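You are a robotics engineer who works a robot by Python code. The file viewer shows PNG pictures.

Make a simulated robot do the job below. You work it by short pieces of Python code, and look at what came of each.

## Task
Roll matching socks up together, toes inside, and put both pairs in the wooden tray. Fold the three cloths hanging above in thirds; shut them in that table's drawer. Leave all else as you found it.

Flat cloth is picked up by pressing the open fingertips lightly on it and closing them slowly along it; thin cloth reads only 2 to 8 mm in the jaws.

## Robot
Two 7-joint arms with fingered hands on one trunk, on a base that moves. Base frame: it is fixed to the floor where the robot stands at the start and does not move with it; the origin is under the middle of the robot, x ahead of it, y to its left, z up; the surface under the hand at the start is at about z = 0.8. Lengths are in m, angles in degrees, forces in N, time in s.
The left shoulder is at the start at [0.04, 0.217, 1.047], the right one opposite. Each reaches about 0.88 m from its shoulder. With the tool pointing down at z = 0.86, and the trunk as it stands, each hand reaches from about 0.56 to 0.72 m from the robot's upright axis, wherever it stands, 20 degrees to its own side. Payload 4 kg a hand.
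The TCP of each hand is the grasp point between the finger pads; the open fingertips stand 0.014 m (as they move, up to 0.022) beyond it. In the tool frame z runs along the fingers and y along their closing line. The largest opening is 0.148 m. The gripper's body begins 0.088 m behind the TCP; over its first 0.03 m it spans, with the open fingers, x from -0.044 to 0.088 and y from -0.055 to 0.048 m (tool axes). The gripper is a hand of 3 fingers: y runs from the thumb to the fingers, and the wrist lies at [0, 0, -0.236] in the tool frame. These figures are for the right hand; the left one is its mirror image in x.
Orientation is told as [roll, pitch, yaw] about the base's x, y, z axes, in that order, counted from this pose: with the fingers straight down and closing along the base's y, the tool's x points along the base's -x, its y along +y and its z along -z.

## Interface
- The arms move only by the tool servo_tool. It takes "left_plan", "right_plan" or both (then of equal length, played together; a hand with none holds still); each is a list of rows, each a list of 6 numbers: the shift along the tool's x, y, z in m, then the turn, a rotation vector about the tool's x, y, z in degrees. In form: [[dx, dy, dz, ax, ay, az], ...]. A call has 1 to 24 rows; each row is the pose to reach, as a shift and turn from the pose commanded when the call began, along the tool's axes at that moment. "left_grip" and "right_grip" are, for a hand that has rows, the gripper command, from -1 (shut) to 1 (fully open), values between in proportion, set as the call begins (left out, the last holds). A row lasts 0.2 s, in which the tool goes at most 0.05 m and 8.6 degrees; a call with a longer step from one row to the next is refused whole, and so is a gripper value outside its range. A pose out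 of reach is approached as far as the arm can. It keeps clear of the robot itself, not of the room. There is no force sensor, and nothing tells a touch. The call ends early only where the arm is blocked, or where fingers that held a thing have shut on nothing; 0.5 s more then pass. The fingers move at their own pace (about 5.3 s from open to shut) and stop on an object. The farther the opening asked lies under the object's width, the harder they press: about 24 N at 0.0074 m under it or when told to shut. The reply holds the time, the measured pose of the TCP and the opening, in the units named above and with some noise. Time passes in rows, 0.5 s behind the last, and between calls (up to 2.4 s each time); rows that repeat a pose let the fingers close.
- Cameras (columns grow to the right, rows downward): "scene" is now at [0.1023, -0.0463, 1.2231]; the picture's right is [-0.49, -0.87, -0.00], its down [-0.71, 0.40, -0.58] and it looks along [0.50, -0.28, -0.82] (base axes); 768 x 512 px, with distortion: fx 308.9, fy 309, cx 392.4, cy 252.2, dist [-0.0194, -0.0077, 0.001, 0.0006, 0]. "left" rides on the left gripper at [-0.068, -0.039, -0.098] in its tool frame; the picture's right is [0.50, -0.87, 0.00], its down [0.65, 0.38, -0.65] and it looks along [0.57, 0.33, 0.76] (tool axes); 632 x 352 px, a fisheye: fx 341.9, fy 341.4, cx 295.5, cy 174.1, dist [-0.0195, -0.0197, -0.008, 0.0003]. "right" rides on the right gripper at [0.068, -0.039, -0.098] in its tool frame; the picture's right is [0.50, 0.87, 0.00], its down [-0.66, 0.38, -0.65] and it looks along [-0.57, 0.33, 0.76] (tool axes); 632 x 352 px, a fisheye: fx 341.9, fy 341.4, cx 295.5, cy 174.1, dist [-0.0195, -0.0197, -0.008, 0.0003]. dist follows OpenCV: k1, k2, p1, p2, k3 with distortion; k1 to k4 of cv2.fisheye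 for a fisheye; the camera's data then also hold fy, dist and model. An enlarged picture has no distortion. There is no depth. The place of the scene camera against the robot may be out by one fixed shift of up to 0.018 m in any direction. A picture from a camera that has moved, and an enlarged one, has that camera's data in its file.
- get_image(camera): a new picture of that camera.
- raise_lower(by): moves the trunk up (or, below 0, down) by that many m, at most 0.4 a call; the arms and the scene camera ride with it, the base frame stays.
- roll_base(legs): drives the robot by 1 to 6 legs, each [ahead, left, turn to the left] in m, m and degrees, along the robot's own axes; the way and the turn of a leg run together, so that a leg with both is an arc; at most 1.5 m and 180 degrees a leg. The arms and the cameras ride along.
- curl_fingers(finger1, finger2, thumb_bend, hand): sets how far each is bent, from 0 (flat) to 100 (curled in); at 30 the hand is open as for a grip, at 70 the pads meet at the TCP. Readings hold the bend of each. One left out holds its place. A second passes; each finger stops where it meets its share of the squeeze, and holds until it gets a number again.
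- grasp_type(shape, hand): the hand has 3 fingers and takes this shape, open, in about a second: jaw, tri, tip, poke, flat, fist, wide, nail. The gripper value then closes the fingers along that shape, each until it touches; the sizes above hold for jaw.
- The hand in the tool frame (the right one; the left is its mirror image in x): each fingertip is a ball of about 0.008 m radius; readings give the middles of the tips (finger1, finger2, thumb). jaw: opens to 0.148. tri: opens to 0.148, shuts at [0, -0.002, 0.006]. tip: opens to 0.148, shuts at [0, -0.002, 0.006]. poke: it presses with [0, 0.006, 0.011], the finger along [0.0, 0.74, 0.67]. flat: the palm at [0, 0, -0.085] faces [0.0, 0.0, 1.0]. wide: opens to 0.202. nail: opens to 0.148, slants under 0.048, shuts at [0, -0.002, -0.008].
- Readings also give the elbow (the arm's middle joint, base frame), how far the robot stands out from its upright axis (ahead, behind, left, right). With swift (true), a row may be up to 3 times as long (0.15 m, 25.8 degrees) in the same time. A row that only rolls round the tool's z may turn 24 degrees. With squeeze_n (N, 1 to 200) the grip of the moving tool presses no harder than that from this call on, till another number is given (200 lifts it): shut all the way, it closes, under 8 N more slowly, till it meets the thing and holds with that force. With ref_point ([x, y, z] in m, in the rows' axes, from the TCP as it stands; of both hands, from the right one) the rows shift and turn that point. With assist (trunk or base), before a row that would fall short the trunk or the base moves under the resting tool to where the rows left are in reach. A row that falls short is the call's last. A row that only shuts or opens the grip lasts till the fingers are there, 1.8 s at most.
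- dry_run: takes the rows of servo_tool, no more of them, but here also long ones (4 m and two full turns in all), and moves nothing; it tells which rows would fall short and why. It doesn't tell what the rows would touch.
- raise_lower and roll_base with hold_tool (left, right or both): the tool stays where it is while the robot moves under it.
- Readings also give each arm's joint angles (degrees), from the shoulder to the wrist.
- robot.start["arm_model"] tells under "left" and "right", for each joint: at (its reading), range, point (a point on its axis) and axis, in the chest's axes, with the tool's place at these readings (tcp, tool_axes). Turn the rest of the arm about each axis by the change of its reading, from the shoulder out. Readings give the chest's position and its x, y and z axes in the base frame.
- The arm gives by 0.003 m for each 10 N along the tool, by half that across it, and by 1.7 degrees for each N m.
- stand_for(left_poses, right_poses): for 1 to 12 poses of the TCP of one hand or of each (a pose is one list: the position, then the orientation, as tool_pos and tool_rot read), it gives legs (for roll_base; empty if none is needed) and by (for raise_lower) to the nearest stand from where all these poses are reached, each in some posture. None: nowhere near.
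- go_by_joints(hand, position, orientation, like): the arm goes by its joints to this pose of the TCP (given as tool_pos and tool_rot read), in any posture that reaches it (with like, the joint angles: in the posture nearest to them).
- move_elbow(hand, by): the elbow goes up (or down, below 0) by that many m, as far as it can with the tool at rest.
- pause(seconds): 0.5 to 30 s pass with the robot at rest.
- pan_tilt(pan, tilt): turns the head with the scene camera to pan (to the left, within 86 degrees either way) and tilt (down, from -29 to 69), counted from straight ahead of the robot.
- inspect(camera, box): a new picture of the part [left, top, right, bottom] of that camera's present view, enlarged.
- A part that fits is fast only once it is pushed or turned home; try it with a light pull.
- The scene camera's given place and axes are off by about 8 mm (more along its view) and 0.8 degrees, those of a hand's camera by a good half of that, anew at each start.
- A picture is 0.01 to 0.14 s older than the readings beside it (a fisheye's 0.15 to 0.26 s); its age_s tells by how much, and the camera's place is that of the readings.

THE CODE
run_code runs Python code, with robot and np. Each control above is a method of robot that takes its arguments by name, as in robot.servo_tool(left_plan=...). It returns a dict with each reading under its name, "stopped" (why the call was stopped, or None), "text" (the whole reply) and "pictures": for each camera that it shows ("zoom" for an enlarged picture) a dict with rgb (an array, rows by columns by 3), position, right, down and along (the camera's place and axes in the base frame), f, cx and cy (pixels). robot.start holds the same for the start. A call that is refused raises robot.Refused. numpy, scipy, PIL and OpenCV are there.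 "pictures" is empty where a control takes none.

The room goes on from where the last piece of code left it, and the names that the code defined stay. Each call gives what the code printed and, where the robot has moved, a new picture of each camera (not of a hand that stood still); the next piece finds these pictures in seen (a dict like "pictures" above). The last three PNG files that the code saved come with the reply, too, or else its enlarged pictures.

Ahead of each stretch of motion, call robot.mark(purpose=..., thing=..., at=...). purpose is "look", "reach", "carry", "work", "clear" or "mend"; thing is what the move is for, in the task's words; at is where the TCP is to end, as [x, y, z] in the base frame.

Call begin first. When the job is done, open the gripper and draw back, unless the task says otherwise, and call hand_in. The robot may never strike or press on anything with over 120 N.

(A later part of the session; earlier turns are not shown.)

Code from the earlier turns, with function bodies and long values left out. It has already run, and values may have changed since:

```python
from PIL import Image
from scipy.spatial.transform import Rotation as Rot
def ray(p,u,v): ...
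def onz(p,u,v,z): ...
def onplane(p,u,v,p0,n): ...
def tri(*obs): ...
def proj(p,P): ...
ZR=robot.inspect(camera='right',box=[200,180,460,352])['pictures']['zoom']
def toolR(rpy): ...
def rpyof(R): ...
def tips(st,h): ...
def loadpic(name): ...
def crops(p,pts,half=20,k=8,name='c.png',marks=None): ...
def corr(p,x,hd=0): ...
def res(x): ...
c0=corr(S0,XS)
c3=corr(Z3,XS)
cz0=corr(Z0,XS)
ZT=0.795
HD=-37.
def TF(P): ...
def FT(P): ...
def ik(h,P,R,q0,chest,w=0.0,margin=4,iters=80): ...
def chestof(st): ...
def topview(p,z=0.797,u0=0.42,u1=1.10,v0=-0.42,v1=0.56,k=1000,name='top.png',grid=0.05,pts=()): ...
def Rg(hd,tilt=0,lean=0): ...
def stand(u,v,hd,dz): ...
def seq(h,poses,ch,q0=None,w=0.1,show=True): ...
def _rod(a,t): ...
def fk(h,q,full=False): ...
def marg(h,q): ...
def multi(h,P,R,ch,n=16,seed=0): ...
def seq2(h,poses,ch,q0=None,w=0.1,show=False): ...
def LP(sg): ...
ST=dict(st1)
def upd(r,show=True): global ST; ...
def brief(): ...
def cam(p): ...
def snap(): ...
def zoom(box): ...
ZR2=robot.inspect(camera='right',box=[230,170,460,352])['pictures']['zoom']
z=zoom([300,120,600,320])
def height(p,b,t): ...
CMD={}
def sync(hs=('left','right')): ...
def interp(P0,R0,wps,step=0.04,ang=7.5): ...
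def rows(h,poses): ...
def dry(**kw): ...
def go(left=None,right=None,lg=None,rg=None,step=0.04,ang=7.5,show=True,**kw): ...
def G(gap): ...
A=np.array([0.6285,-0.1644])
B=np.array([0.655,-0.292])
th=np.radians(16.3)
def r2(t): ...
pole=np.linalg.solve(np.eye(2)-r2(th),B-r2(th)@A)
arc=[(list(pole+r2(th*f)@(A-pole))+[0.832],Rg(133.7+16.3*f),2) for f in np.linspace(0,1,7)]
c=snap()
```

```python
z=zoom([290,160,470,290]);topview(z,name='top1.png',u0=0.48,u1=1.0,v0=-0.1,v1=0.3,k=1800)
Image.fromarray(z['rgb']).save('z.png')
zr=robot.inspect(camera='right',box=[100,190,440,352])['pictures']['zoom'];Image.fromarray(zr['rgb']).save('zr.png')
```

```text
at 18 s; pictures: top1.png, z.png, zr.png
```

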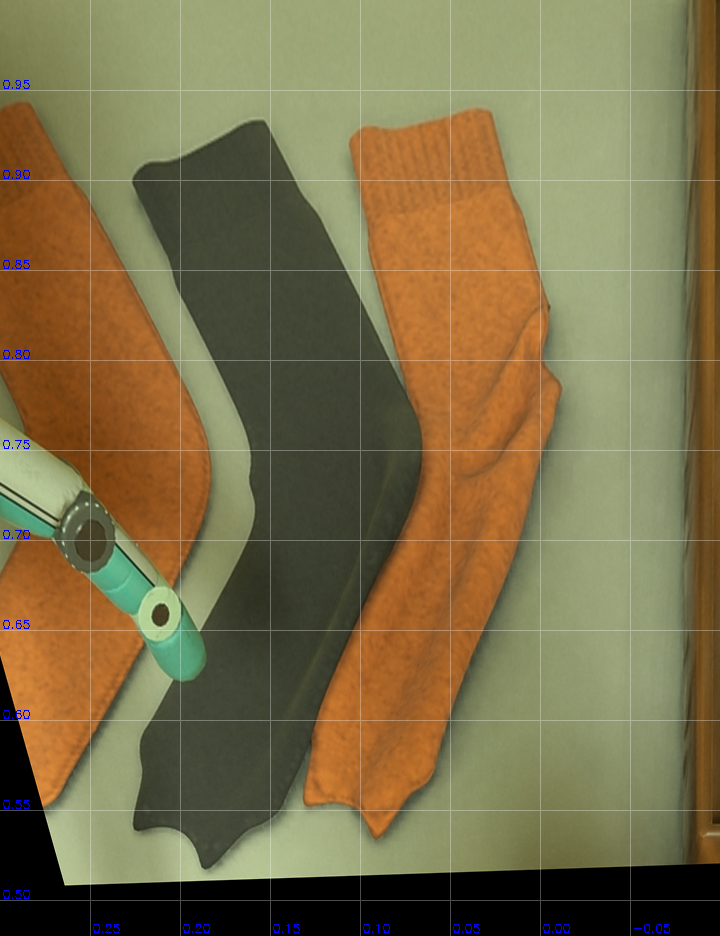

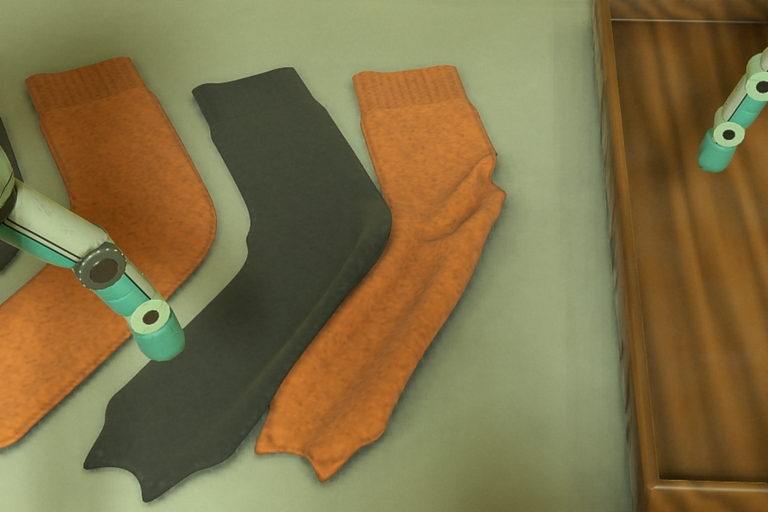

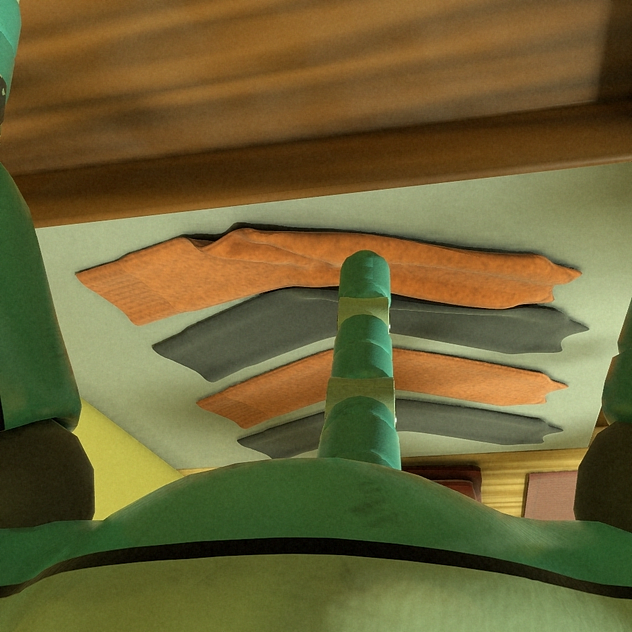

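```python
def basepose():
    x,y,hd=ST['robot x, y, heading'];return np.r_[TF([x,y,0])[:2],hd-HD]
def drive(u,v,hd,**kw):
    b=basepose();d=r2(-np.radians(b[2]))@(np.array([u,v])-b[:2]);t=hd-b[2]
    if abs(t)>1:  # arc: way and turn run together
        a=np.radians(t);M=np.array([[np.sin(a),-(1-np.cos(a))],[1-np.cos(a),np.sin(a)]])/a;d=np.linalg.solve(M,d)
    r=upd(robot.roll_base(legs=[[float(d[0]),float(d[1]),float(t)]],**kw));sync();return r
FING=[]
def logf():
    for h in('left','right'): FING.append((h,ST[h+'_finger_gap'],ST[h+'_bend'],ST[h+'_fingertips']))
robot.mark(purpose='reach',thing='orange sock',at=list(FT([0.89,0.058,0.86])))
drive(0.19,-0.04,37)
dry(left=[([0.585,0.092,0.86],Rg(157)),([0.585,0.092,0.815],Rg(157))],right=[([0.885,0.057,0.86],Rg(100)),([0.889,0.057,0.815],Rg(100))])
```

```text
t 20.0 stopped None base [ 0.19  -0.037] 37.4 chest z 1.1465
  left [0.5947 0.1616 0.9998] [0.0, 0.3, -0.1] gap 0.1478 [30.0, 30.0, 30.0] q [ 106    1  -94   88 -107  104  -37] el [0.39 0.35 1.25]
  right [ 0.8377 -0.2387  0.9327] [0.1, 0.0, 13.0] gap 0.1471 [30.0, 30.0, 30.0] q [ 107   83 -104   95 -124  112   52] el [ 0.63 -0.43  1.16]
every row is in reach
left fingertips at the last pose, as now bent (base frame): [[0.563, -0.207, 0.81], [0.44, -0.278, 0.81], [0.563, -0.349, 0.81]]
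right fingertips at the last pose, as now bent (base frame): [[0.7, -0.422, 0.808], [0.827, -0.486, 0.808], [0.708, -0.564, 0.808]]
at 20 s; pictures: scene, right, left
```

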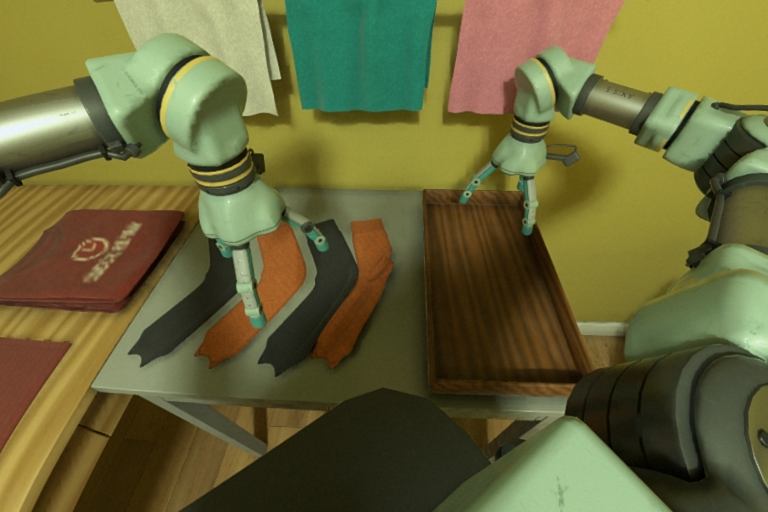

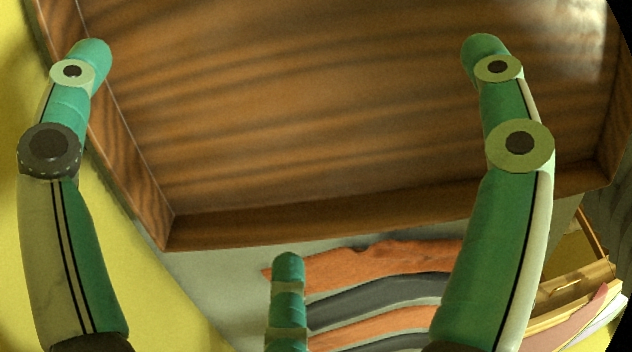

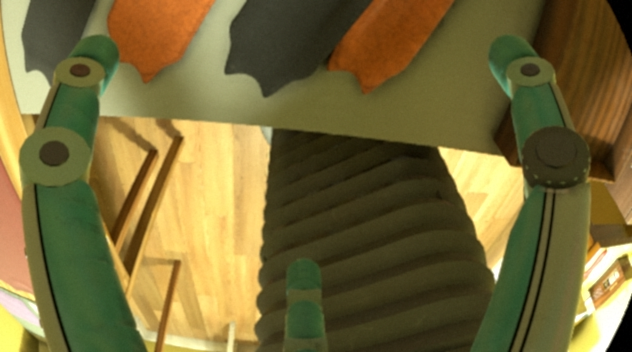

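```python
z=zoom([110,190,420,397]);topview(z,name='top1.png',u0=0.46,u1=1.0,v0=-0.1,v1=0.55,k=1500);ZS2=z
Image.fromarray(z['rgb']).save('z.png')
zl=robot.inspect(camera='left',box=[100,0,420,180])['pictures']['zoom'];Image.fromarray(zl['rgb']).save('zl.png');ZL2=zl
```

```text
at 20 s; pictures: top1.png, z.png, zl.png
```

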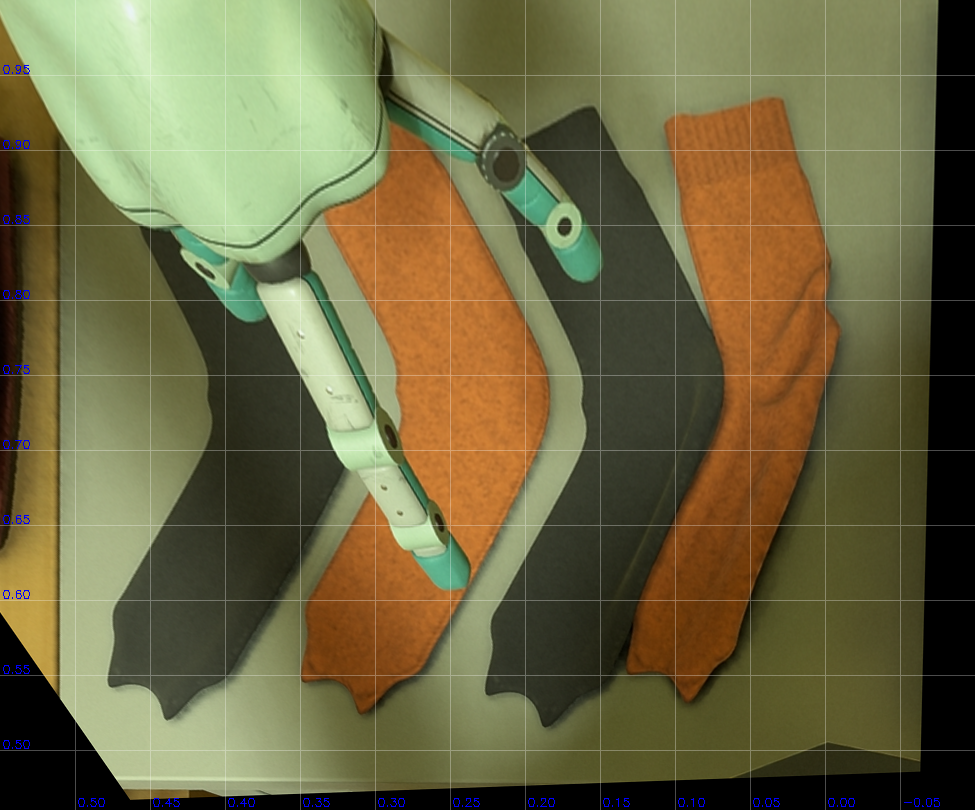

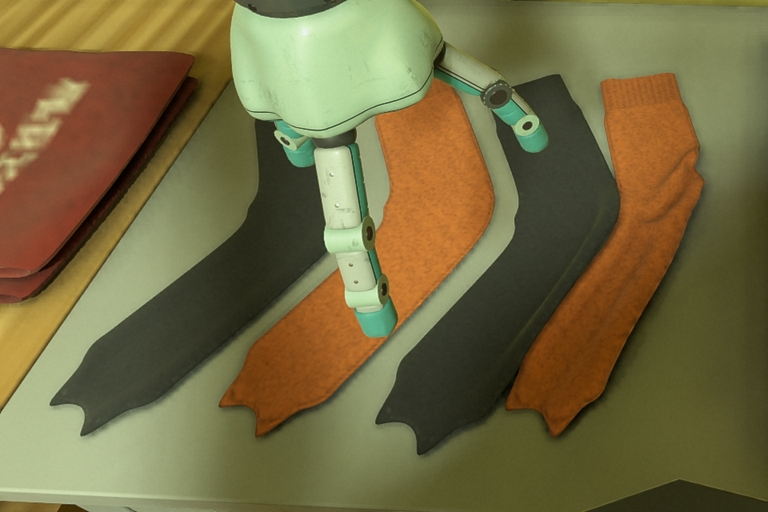

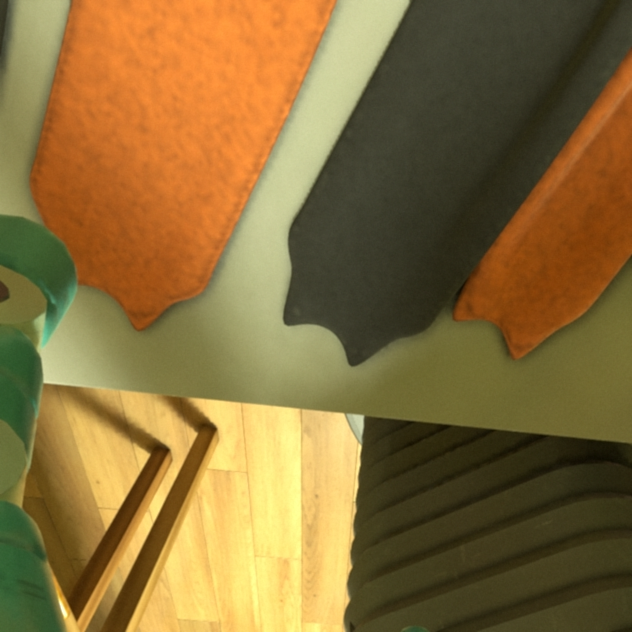

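```python
for a in [((ZS2,419,455),(ZL2,353,366),(ZR,452,477),(ZR2,382,306),(cz0,427,407)),((ZS2,375,423),(ZL2,284,324),(ZR,424,510),(ZR2,358,350),(cz0,389,382))]:
    for sub in (a,a[:2],a[2:4],a[1:4]):
        x,e=tri(*sub);print(TF(x),e)
robot.mark(purpose='reach',thing='orange sock',at=list(FT([0.885,0.058,0.84])))
go(left=[([0.587,0.11,0.90],Rg(145),5)],right=[([0.85,-0.06,0.90],Rg(117),5)],lg=G(0.10),rg=G(0.10));logf()
go(left=[([0.587,0.091,0.845],Rg(158),7)],right=[([0.875,0.04,0.87],Rg(103),4),([0.888,0.059,0.845],Rg(100),3)],lg=G(0.046),rg=G(0.046));logf()
print(*FING,sep='\n')
```

```text
[0.5136 0.1835 0.7991] [0.0021, 0.0035, 0.0017, 0.0025, 0.003]
[0.5131 0.1822 0.8044] [0.0015, 0.0015]
[0.5138 0.1782 0.7995] [0.0003, 0.0003]
[0.5131 0.1803 0.7991] [0.002, 0.0012, 0.0009]
[0.5361 0.2231 0.7989] [0.0019, 0.0031, 0.0017, 0.0031, 0.003]
[0.5348 0.2221 0.8037] [0.0008, 0.0008]
[0.5356 0.2153 0.7997] [0.0, 0.0]
[0.5353 0.2211 0.7981] [0.0027, 0.0012, 0.0017]
t 22.6 stopped None base [ 0.19  -0.037] 37.4 chest z 1.1465
  left [0.5869 0.1108 0.901 ] [-0.2, -0.1, 18.0] gap 0.0978 [43.0, 43.0, 44.0] q [  95   -4  -97   93 -116   99   -6] el [0.41 0.33 1.18]
  right [ 0.8511 -0.0601  0.8991] [0.2, 0.1, -9.9] gap 0.098 [43.0, 43.0, 44.0] q [  94   60  -98   88 -120  103   96] el [ 0.7  -0.3   1.16]
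  err {'left': array([-0.0001,  0.0008,  0.001 ]), 'right': array([ 0.0011, -0.0001, -0.0009])}
t 24.7 stopped None base [ 0.19  -0.037] 37.4 chest z 1.1465
  left [0.5869 0.0912 0.8457] [0.3, -0.1, 31.0] gap 0.0441 [58.0, 58.0, 58.0] q [  88   -7 -100   91 -121   97   10] el [0.42 0.31 1.13]
  right [0.8888 0.0586 0.8441] [-0.1, 0.2, -27.0] gap 0.0454 [58.0, 58.0, 58.0] q [  86   38  -94   60 -120   99  109] el [ 0.72 -0.16  1.12]
  err {'left': array([-0.0001,  0.0002,  0.0007]), 'right': array([ 0.0008, -0.0004, -0.0009])}
('left', 0.0978, [43.0, 43.0, 44.0], [[-0.0494, 0.0294, 0.0059], [0.0502, 0.0288, 0.0061], [0.0002, -0.0581, 0.0063]])
('right', 0.098, [43.0, 43.0, 44.0], [[0.0503, 0.0298, 0.0064], [-0.0498, 0.0295, 0.0062], [-0.0003, -0.0579, 0.0064]])
('left', 0.0441, [58.0, 58.0, 58.0], [[-0.0274, 0.0151, 0.0062], [0.0271, 0.0149, 0.0062], [0.0007, -0.031, 0.0058]])
('right', 0.0454, [58.0, 58.0, 58.0], [[0.0255, 0.0163, 0.0048], [-0.0272, 0.0152, 0.0066], [-0.0005, -0.0315, 0.0071]])
at 25 s; pictures: scene, right, left
```

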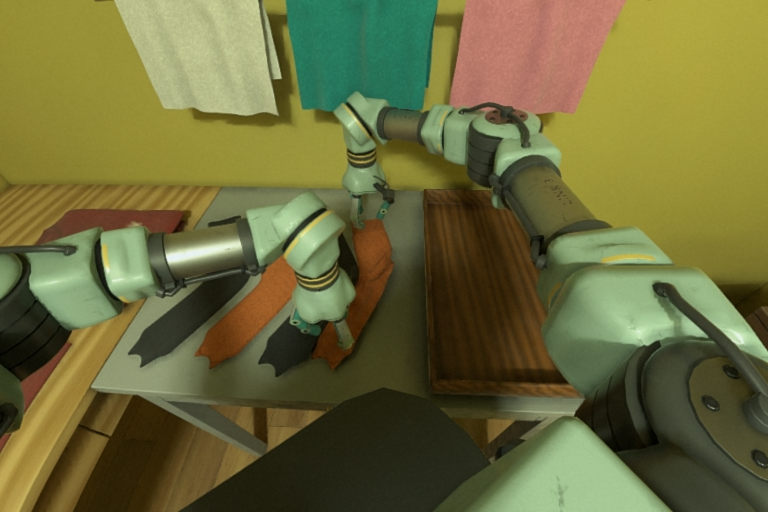

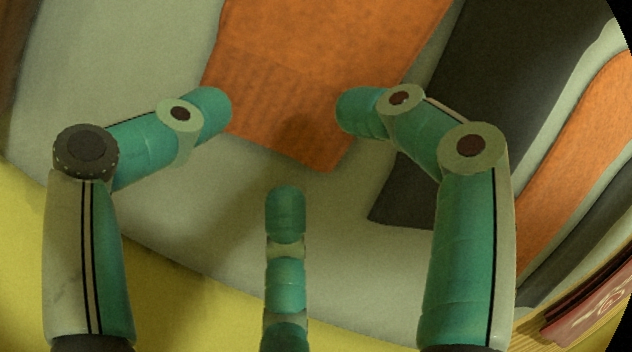

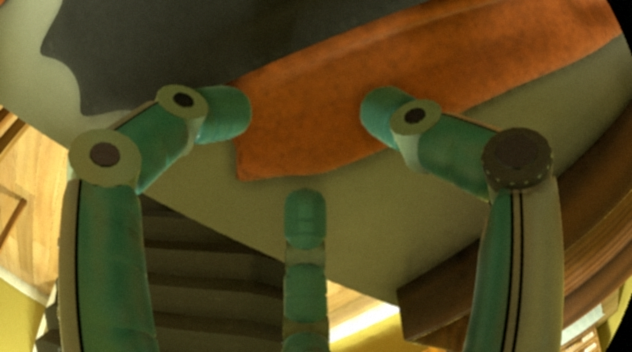

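```python
def tipsT(h): return TF(tips(ST,h))
for zc in (0.817,0.813,0.810):
    go(left=[([0.587,0.091,zc],None,3 if zc>0.815 else 1)],right=[([0.888,0.059,zc],None,3 if zc>0.815 else 1)],lg=G(0.040),show=False)
    print(zc,[(round(ST[h+'_tool_pos'][2],4),ST[h+'_finger_gap'],ST[h+'_tool_rot'],np.round(tipsT(h)[:,2],4),np.array(ST[h+'_fingertips'])[:,2]) for h in('left','right')])
```

```text
0.817 [(0.8181, 0.0397, [0.2, 0.0, 31.0], array([0.8123, 0.8115, 0.8117]), array([0.0058, 0.0066, 0.0063])), (0.8169, 0.0445, [-0.1, 0.2, -27.0], array([0.8122, 0.8102, 0.8099]), array([0.0048, 0.0066, 0.0071]))]
0.813 [(0.8161, 0.0401, [0.2, -0.1, 31.0], array([0.8104, 0.8095, 0.8097]), array([0.0058, 0.0066, 0.0063])), (0.8155, 0.0452, [0.1, -0.1, -27.0], array([0.8096, 0.8108, 0.8083]), array([0.0059, 0.0048, 0.0071]))]
0.81 [(0.8156, 0.0409, [0.1, -0.1, 31.1], array([0.8099, 0.8104, 0.8093]), array([0.0058, 0.0052, 0.0063])), (0.8153, 0.0465, [0.2, 0.0, -27.0], array([0.8087, 0.8109, 0.8081]), array([0.0067, 0.0045, 0.0071]))]
at 29 s; pictures: scene, right, left
```

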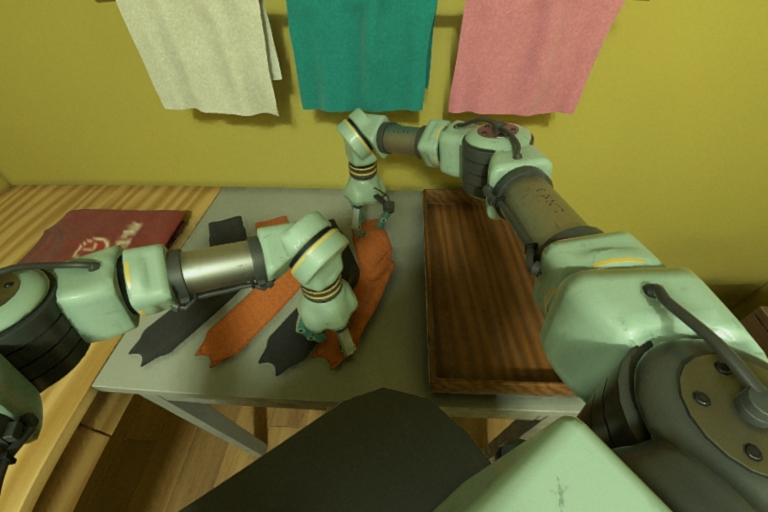

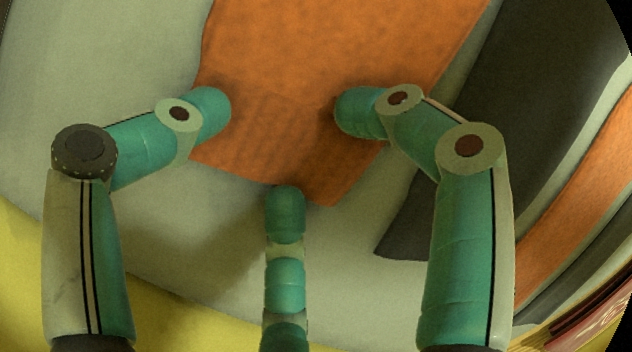

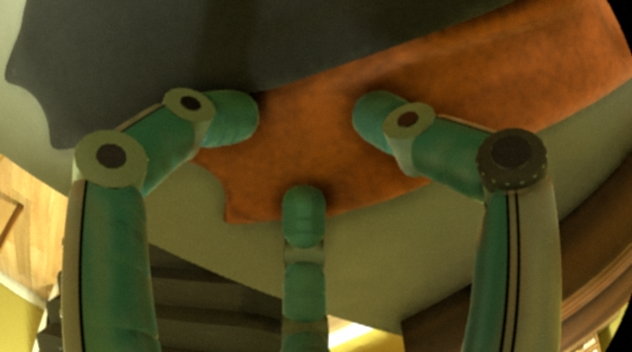

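```python
ZT=0.80
robot.mark(purpose='reach',thing='orange sock',at=list(FT([0.888,0.059,0.8145])))
go(left=[([0.587,0.091,0.8145],None),(None,None,8)],right=[([0.888,0.059,0.8145],None),(None,None,8)],lg=-1,rg=-1)
print(ST['left_fingertips'],ST['right_fingertips'])
```

```text
t 31.1 stopped None base [ 0.19  -0.037] 37.4 chest z 1.1473
  left [0.5867 0.0904 0.8174] [0.2, 0.0, 31.0] gap 0.0 [68.0, 68.0, 70.0] q [  84   -7 -101   89 -124   96   10] el [0.42 0.31 1.11]
  right [0.8894 0.0589 0.8167] [0.0, 0.0, -27.1] gap 0.0 [68.0, 68.0, 70.0] q [  82   37  -93   58 -120   96  109] el [ 0.72 -0.16  1.1 ]
  err {'left': array([-0.0003, -0.0006,  0.0029]), 'right': array([ 0.0014, -0.0001,  0.0022])}
[[-0.0089, 0.0054, 0.0076], [0.0089, 0.0057, 0.0075], [-0.0004, -0.0082, 0.006]] [[0.0085, 0.0063, 0.0056], [-0.0088, 0.0068, 0.0068], [-0.0003, -0.0053, 0.007]]
at 31 s; pictures: scene, right, left
```

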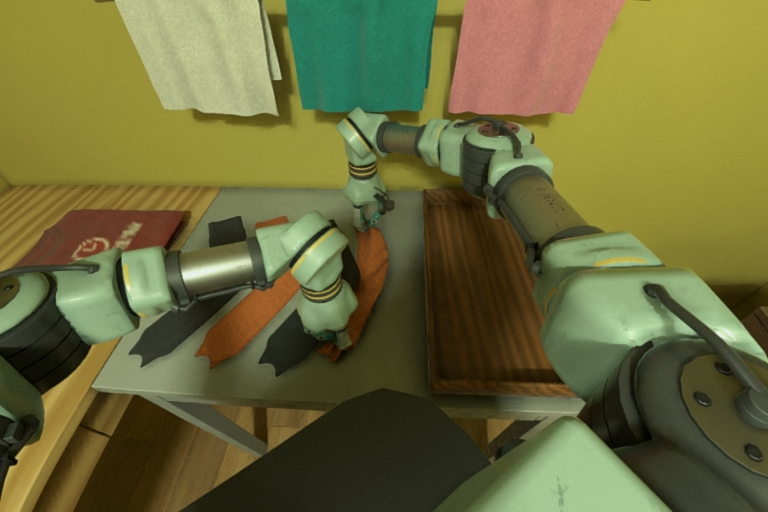

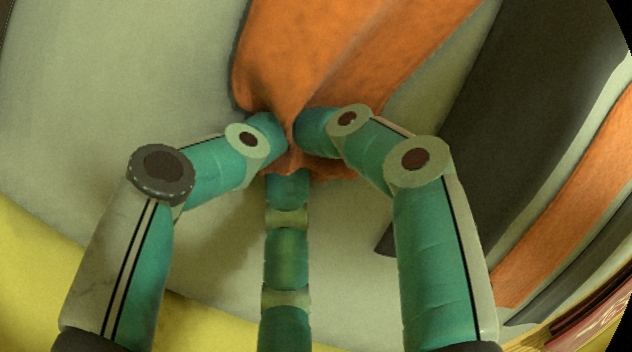

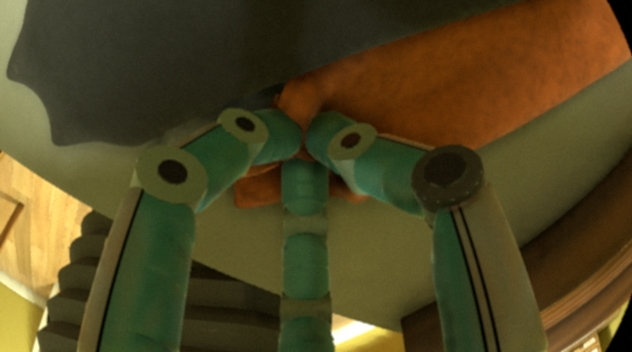

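```python
robot.mark(purpose='carry',thing='orange sock',at=list(FT([0.84,0.05,0.95])))
go(left=[([0.583,0.07,0.83],None,2),([0.565,0.06,0.88],Rg(155),3),([0.552,0.06,0.95],Rg(153),4)],right=[([0.88,0.045,0.83],None,2),([0.858,0.045,0.88],Rg(108),3),([0.842,0.055,0.95],Rg(117),4)])
z=zoom([230,130,470,390])
```

```text
t 33.5 stopped None base [ 0.19  -0.037] 37.4 chest z 1.1461
  left [0.5516 0.0602 0.9506] [0.0, -0.3, 26.0] gap 0.0 [68.0, 68.0, 70.0] q [  99   -8  -91  100 -115  105   10] el [0.42 0.31 1.2 ]
  right [0.8428 0.0549 0.9497] [-0.2, 0.2, -10.2] gap 0.0 [68.0, 68.0, 70.0] q [ 100   43  -99   77 -118  108   99] el [ 0.72 -0.2   1.19]
  err {'left': array([-0.0004,  0.0002,  0.0006]), 'right': array([ 0.0008, -0.0001, -0.0003])}
at 34 s; pictures: scene, right, left, 048_zoom.png
```

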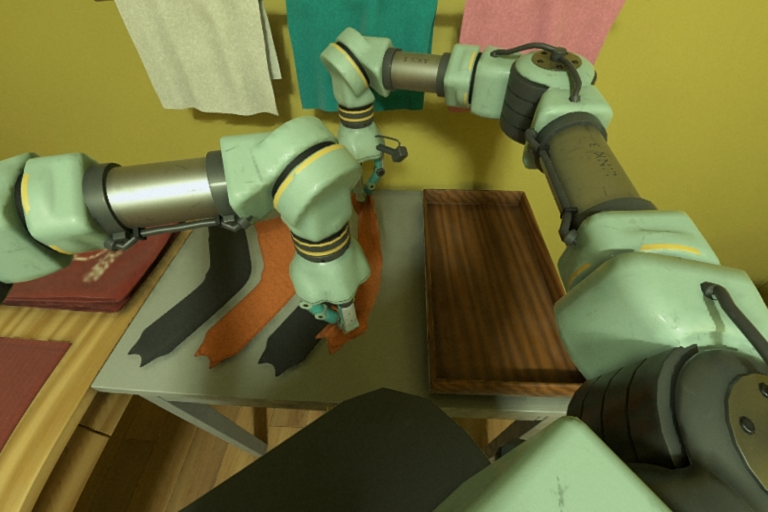

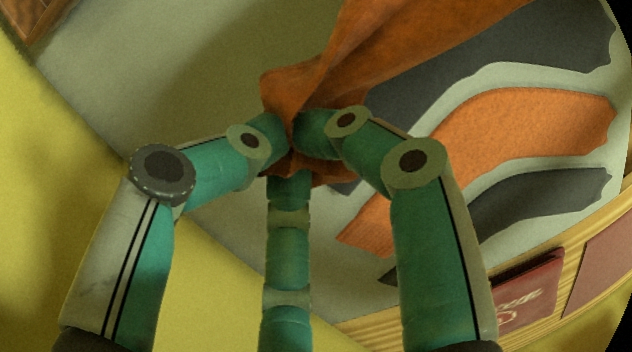

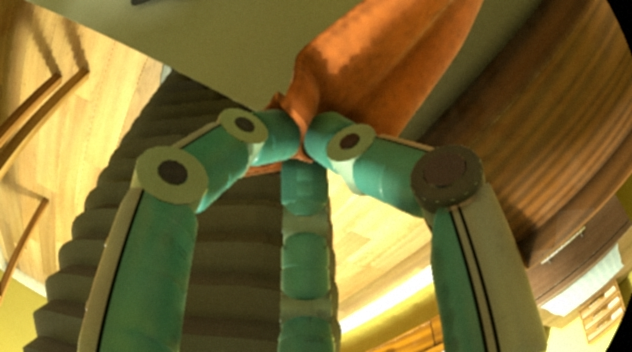

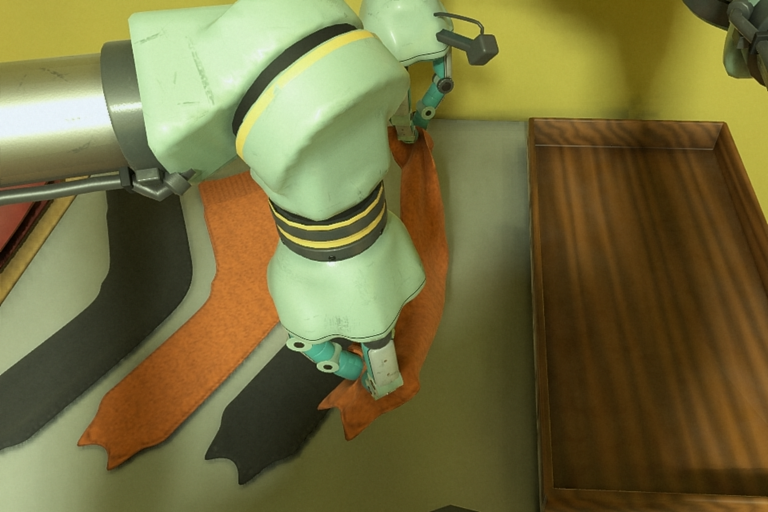

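```python
def Rl(hd,d,a):
    ax=FT([-np.sin(np.radians(d)),np.cos(np.radians(d)),0])
    return Rot.from_rotvec(ax*np.radians(a)).as_matrix()@Rg(hd)
robot.mark(purpose='carry',thing='orange sock',at=list(FT([0.889,0.304,0.82])))
drive(0.195,0.165,37)
dry(left=[([0.583,0.307,0.82],Rg(153))],right=[([0.889,0.304,0.82],Rg(117))])
z=zoom([230,130,470,390])
```

```text
t 36.0 stopped None base [0.198 0.162] 36.3 chest z 1.1461
  left [0.5603 0.2568 0.9509] [0.0, 0.0, 25.4] gap 0.0 [69.0, 68.0, 70.0] q [  99   -8  -91   99 -115  105   10] el [0.43 0.51 1.2 ]
  right [0.8513 0.2482 0.9496] [0.1, 0.1, -10.9] gap 0.0 [68.0, 68.0, 70.0] q [  99   43  -99   77 -118  108   99] el [ 0.72 -0.    1.19]
every row is in reach
left fingertips at the last pose, as now bent (base frame): [[0.656, -0.097, 0.813], [0.64, -0.104, 0.813], [0.654, -0.112, 0.813]]
right fingertips at the last pose, as now bent (base frame): [[0.886, -0.284, 0.814], [0.903, -0.287, 0.813], [0.892, -0.297, 0.813]]
at 36 s; pictures: scene, right, left, 052_zoom.png
```

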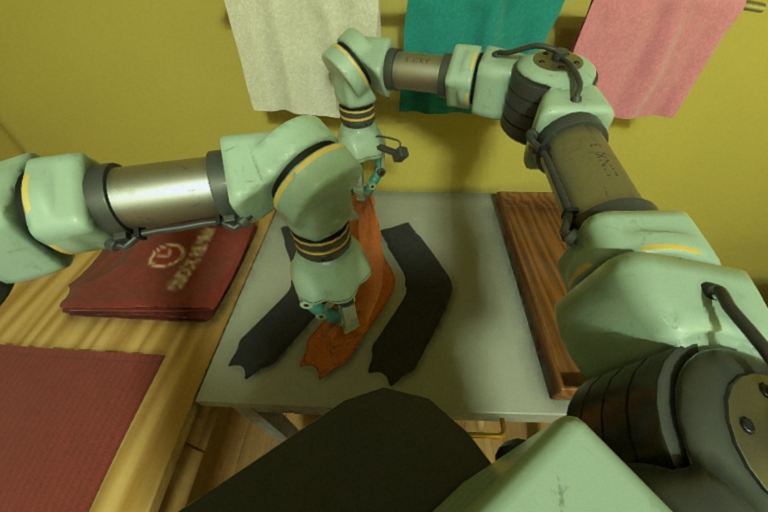

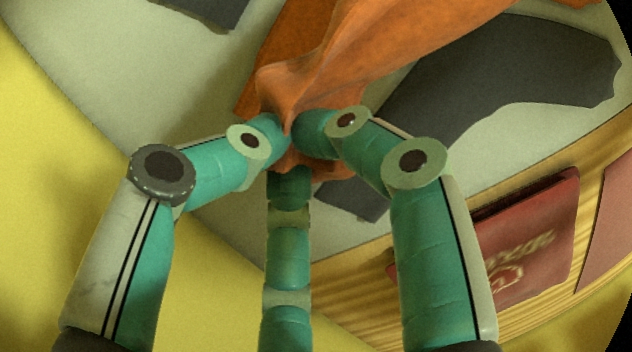

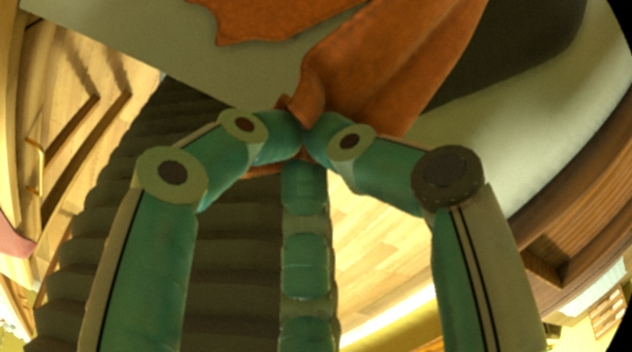

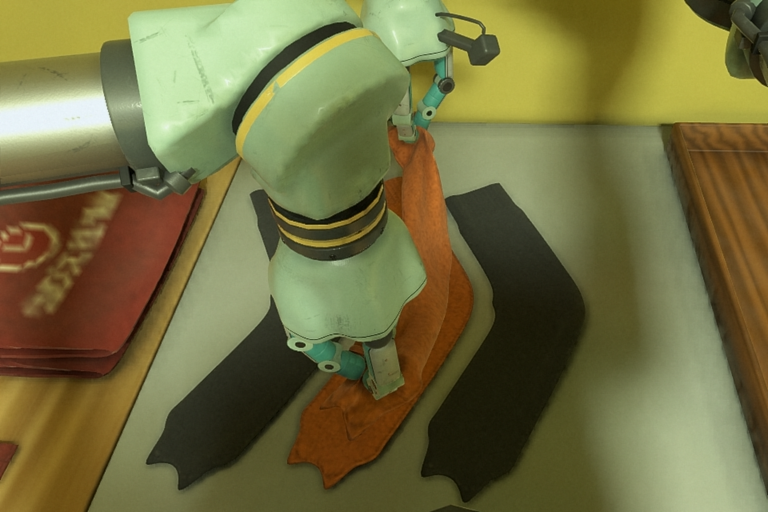

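```python
topview(z,z=0.802,name='top1.png',u0=0.46,u1=1.0,v0=0.0,v1=0.55,k=1400)
for zz in(0.81,0.83,0.85,0.87):print(zz,TF(onz(z,450,262,zz)))
L=seen['left'];
for u,v in[(484,0),(470,40),(440,85)]: print([np.round(TF(onz(L,u,v,zz)),3) for zz in(0.83,0.85,0.87,0.89)])
```

```text
0.81 [0.7779 0.2092 0.81  ]
0.83 [0.7609 0.2079 0.83  ]
0.85 [0.7439 0.2066 0.85  ]
0.87 [0.727  0.2053 0.87  ]
[array([0.671, 0.174, 0.83 ]), array([0.667, 0.185, 0.85 ]), array([0.663, 0.197, 0.87 ]), array([0.659, 0.208, 0.89 ])]
[array([0.64 , 0.161, 0.83 ]), array([0.639, 0.174, 0.85 ]), array([0.638, 0.187, 0.87 ]), array([0.637, 0.199, 0.89 ])]
[array([0.598, 0.155, 0.83 ]), array([0.601, 0.168, 0.85 ]), array([0.603, 0.181, 0.87 ]), array([0.606, 0.195, 0.89 ])]
at 36 s; pictures: top1.png
```

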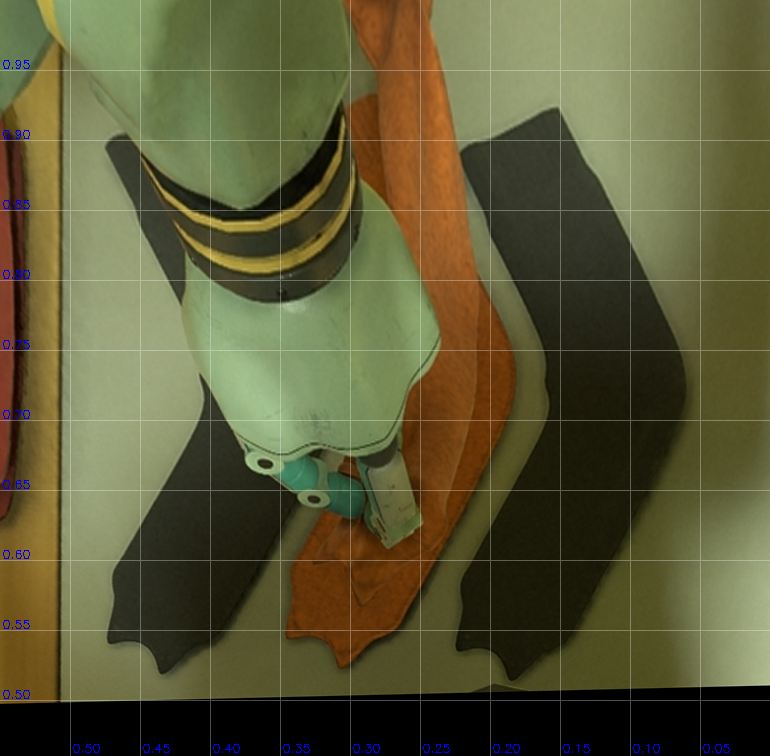

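```python
go(left=[([0.578,0.236,0.905],Rg(153),3),([0.583,0.238,0.878],None,2),([0.583,0.262,0.856],None,2),([0.583,0.288,0.836],None,2),([0.583,0.307,0.822],None,2)],
   right=[([0.874,0.232,0.905],Rl(117,180,7),3),([0.883,0.234,0.878],Rl(117,180,7),2),([0.885,0.257,0.856],Rl(117,180,5),2),([0.885,0.283,0.836],Rl(117,180,3),2),([0.885,0.302,0.822],Rg(117),2)])
z=zoom([230,170,470,410]);topview(z,z=0.804,name='top1.png',u0=0.46,u1=1.0,v0=0.0,v1=0.55,k=1400)
```

```text
t 38.8 stopped None base [0.198 0.162] 36.3 chest z 1.1461
  left [0.5828 0.308  0.8218] [0.0, 0.1, 25.9] gap 0.0 [69.0, 68.0, 70.0] q [  87   -4 -102   94 -122   93    7] el [0.42 0.53 1.12]
  right [0.8854 0.3031 0.822 ] [-0.3, -0.1, -10.0] gap 0.0 [68.0, 68.0, 70.0] q [  84   30  -97   54 -118   95   95] el [0.72 0.08 1.11]
  err {'left': array([-0.0002,  0.001 , -0.0002]), 'right': array([0.0004, 0.0011, 0.    ])}
at 39 s; pictures: scene, right, left, top1.png
```

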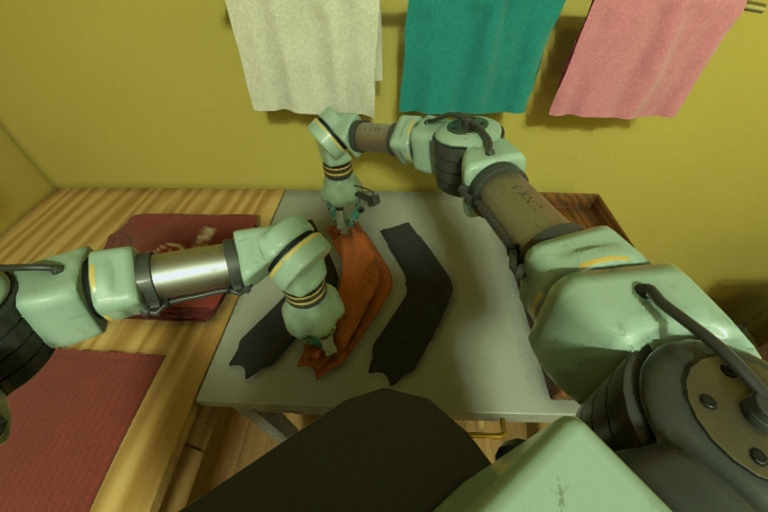

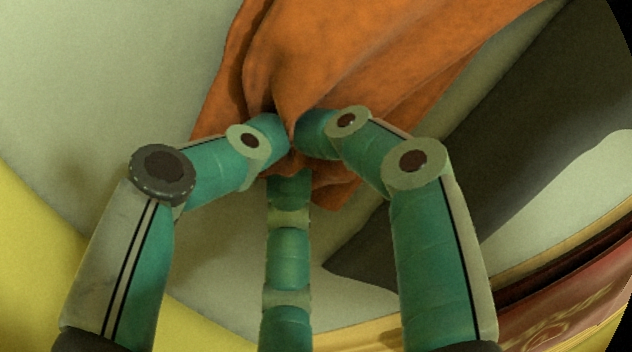

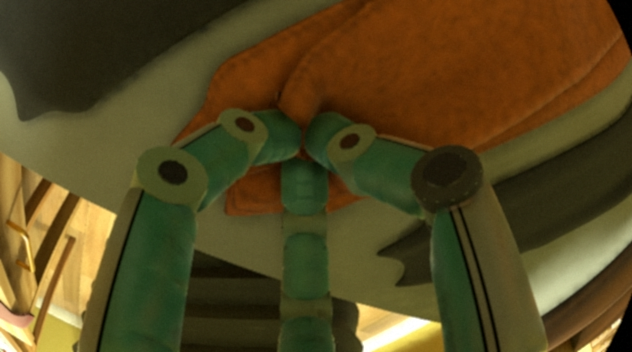

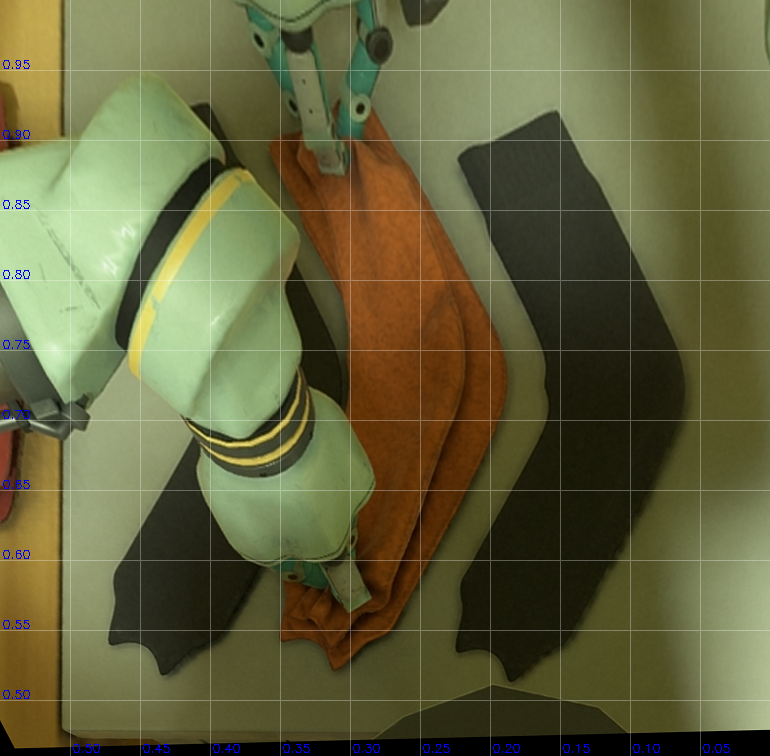

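```python
robot.mark(purpose='clear',thing='orange sock',at=list(FT([0.87,0.302,0.88])))
go(left=[([0.584,0.306,0.819],None,1),(None,None,7)],right=[([0.884,0.301,0.819],None,1),(None,None,7)],lg=G(0.044),rg=G(0.044))
go(left=[([0.584,0.306,0.845],None,1),([0.584,0.306,0.87],None,1)],right=[([0.884,0.301,0.845],None,1),([0.868,0.301,0.87],None,1)])
robot.mark(purpose='reach',thing='black sock',at=list(FT([0.885,0.428,0.87])))
drive(0.2,0.21,43)
z=zoom([230,170,530,410]);topview(z,z=0.804,name='top1.png',u0=0.46,u1=1.0,v0=0.0,v1=0.55,k=1400)
```

```text
t 40.9 stopped None base [0.198 0.162] 36.3 chest z 1.1461
  left [0.5839 0.3069 0.8188] [0.1, 0.1, 25.9] gap 0.0372 [62.0, 62.0, 60.0] q [  86   -4 -102   93 -122   93    7] el [0.43 0.53 1.12]
  right [0.8844 0.3021 0.8192] [-0.2, -0.1, -10.0] gap 0.0446 [58.0, 58.0, 58.0] q [  84   31  -96   54 -118   95   95] el [0.72 0.08 1.11]
  err {'left': array([-0.0001,  0.0009, -0.0002]), 'right': array([0.0004, 0.0011, 0.0002])}
t 42.1 stopped None base [0.198 0.162] 36.3 chest z 1.1461
  left [0.5845 0.3069 0.87  ] [0.1, 0.1, 25.9] gap 0.0443 [58.0, 58.0, 58.0] q [  92   -4  -99   95 -118   96    6] el [0.42 0.53 1.15]
  right [0.8682 0.3019 0.8695] [-0.3, -0.1, -10.0] gap 0.0446 [58.0, 58.0, 58.0] q [  90   34  -97   63 -118  100   98] el [0.72 0.06 1.14]
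  err {'left': array([0.0005, 0.0009, 0.    ]), 'right': array([ 0.0002,  0.0009, -0.0005])}
t 43.9 stopped None base [0.203 0.214] 43.1 chest z 1.1461
  left [0.5665 0.3978 0.8703] [0.1, 0.0, 32.7] gap 0.0443 [58.0, 58.0, 58.0] q [  92   -4  -99   95 -118   96    6] el [0.38 0.61 1.15]
  right [0.8493 0.4269 0.87  ] [-0.2, -0.2, -3.1] gap 0.0446 [58.0, 58.0, 58.0] q [  90   34  -97   64 -118  100   98] el [0.73 0.17 1.14]
at 44 s; pictures: scene, right, left, top1.png
```

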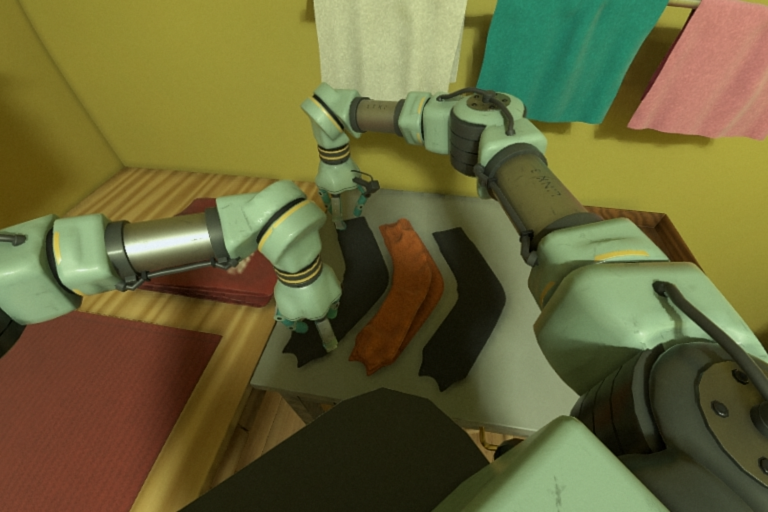

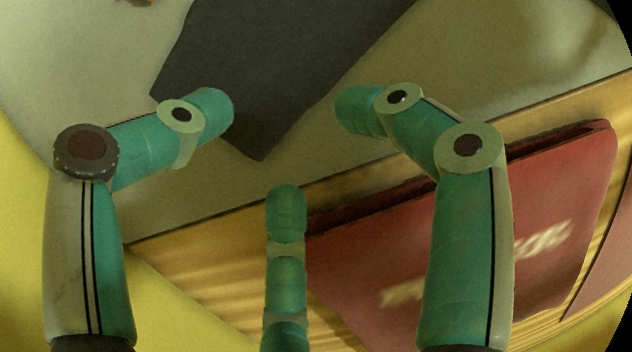

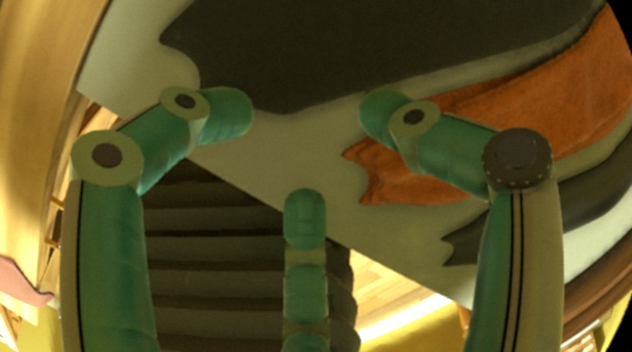

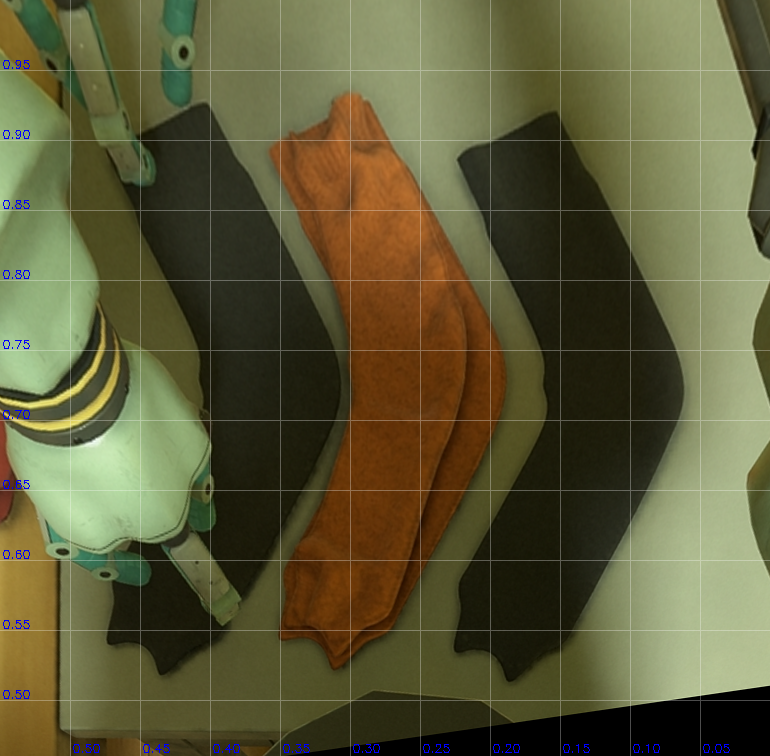

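```python
R_=seen['right'];L_=seen['left']
print('cuff',TF(onz(R_,149,95,0.802)),TF(onz(R_,260,161,0.802)),'toe',TF(onz(L_,160,40,0.802)),TF(onz(L_,199,72,0.802)))
dry(left=[([0.577,0.431,0.8145],Rg(153))],right=[([0.877,0.422,0.8145],Rg(117))])
```

```text
cuff [0.9279 0.3932 0.802 ] [0.8937 0.4651 0.802 ] toe [0.5425 0.4713 0.802 ] [0.5389 0.4434 0.802 ]
every row is in reach
left fingertips at the last pose, as now bent (base frame): [[0.737, 0.023, 0.808], [0.691, 0.0, 0.808], [0.734, -0.029, 0.808]]
right fingertips at the last pose, as now bent (base frame): [[0.932, -0.171, 0.808], [0.983, -0.18, 0.808], [0.949, -0.22, 0.808]]
at 44 s; pictures: scene
```

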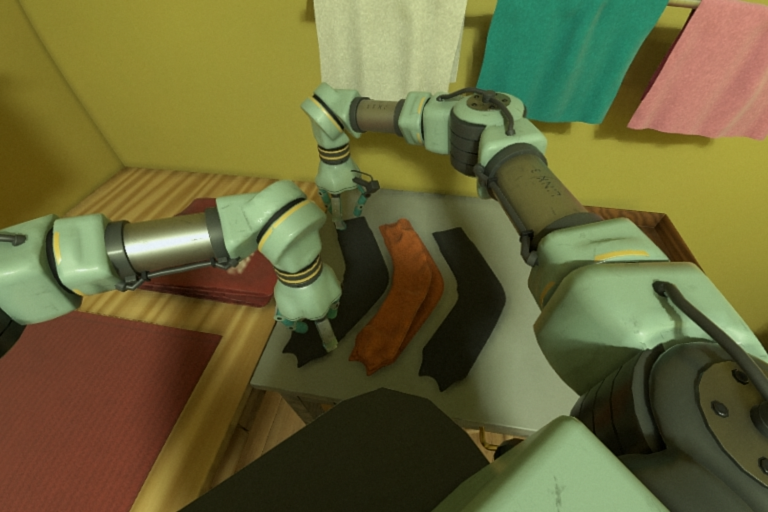

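```python
robot.mark(purpose='reach',thing='black sock',at=list(FT([0.876,0.417,0.8145])))
go(left=[([0.577,0.43,0.835],Rg(153),3),([0.577,0.43,0.8145],None,3)],right=[([0.876,0.417,0.835],Rg(117),3),([0.876,0.417,0.8145],None,3)],lg=G(0.04),rg=G(0.04),show=False)
go(left=[(None,None,8)],right=[(None,None,8)],lg=-1,rg=-1)
robot.mark(purpose='carry',thing='black sock',at=list(FT([0.835,0.41,0.95])))
go(left=[([0.577,0.432,0.835],None,2),([0.567,0.432,0.88],None,2),([0.56,0.425,0.955],None,4)],right=[([0.87,0.419,0.835],None,2),([0.848,0.42,0.88],None,2),([0.835,0.415,0.955],None,4)])
```

```text
t 49.5 stopped None base [0.203 0.214] 43.1 chest z 1.1462
  left [0.5771 0.4312 0.8165] [-0.1, 0.0, 26.1] gap 0.0023 [70.0, 69.0, 69.0] q [  87   -2 -104   90 -120   91   -4] el [0.37 0.61 1.12]
  right [0.8759 0.4187 0.8167] [0.0, 0.0, -9.9] gap 0.0 [68.0, 68.0, 70.0] q [  84   32  -96   53 -118   95   99] el [0.73 0.18 1.11]
  err {'left': array([0.0001, 0.0012, 0.002 ]), 'right': array([-0.0001,  0.0017,  0.0022])}
t 51.8 stopped None base [0.203 0.214] 43.1 chest z 1.1461
  left [0.56   0.4263 0.9543] [0.0, 0.1, 26.1] gap 0.0023 [70.0, 69.0, 69.0] q [ 102    0  -96   97 -110  100   -6] el [0.36 0.62 1.22]
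  right [0.8347 0.4159 0.955 ] [-0.1, 0.1, -9.8] gap 0.0 [68.0, 68.0, 70.0] q [  99   37  -98   70 -118  109  104] el [0.73 0.15 1.19]
  err {'left': array([ 0.    ,  0.0013, -0.0007]), 'right': array([-0.0003,  0.0009,  0.    ])}
at 52 s; pictures: scene, right, left
```

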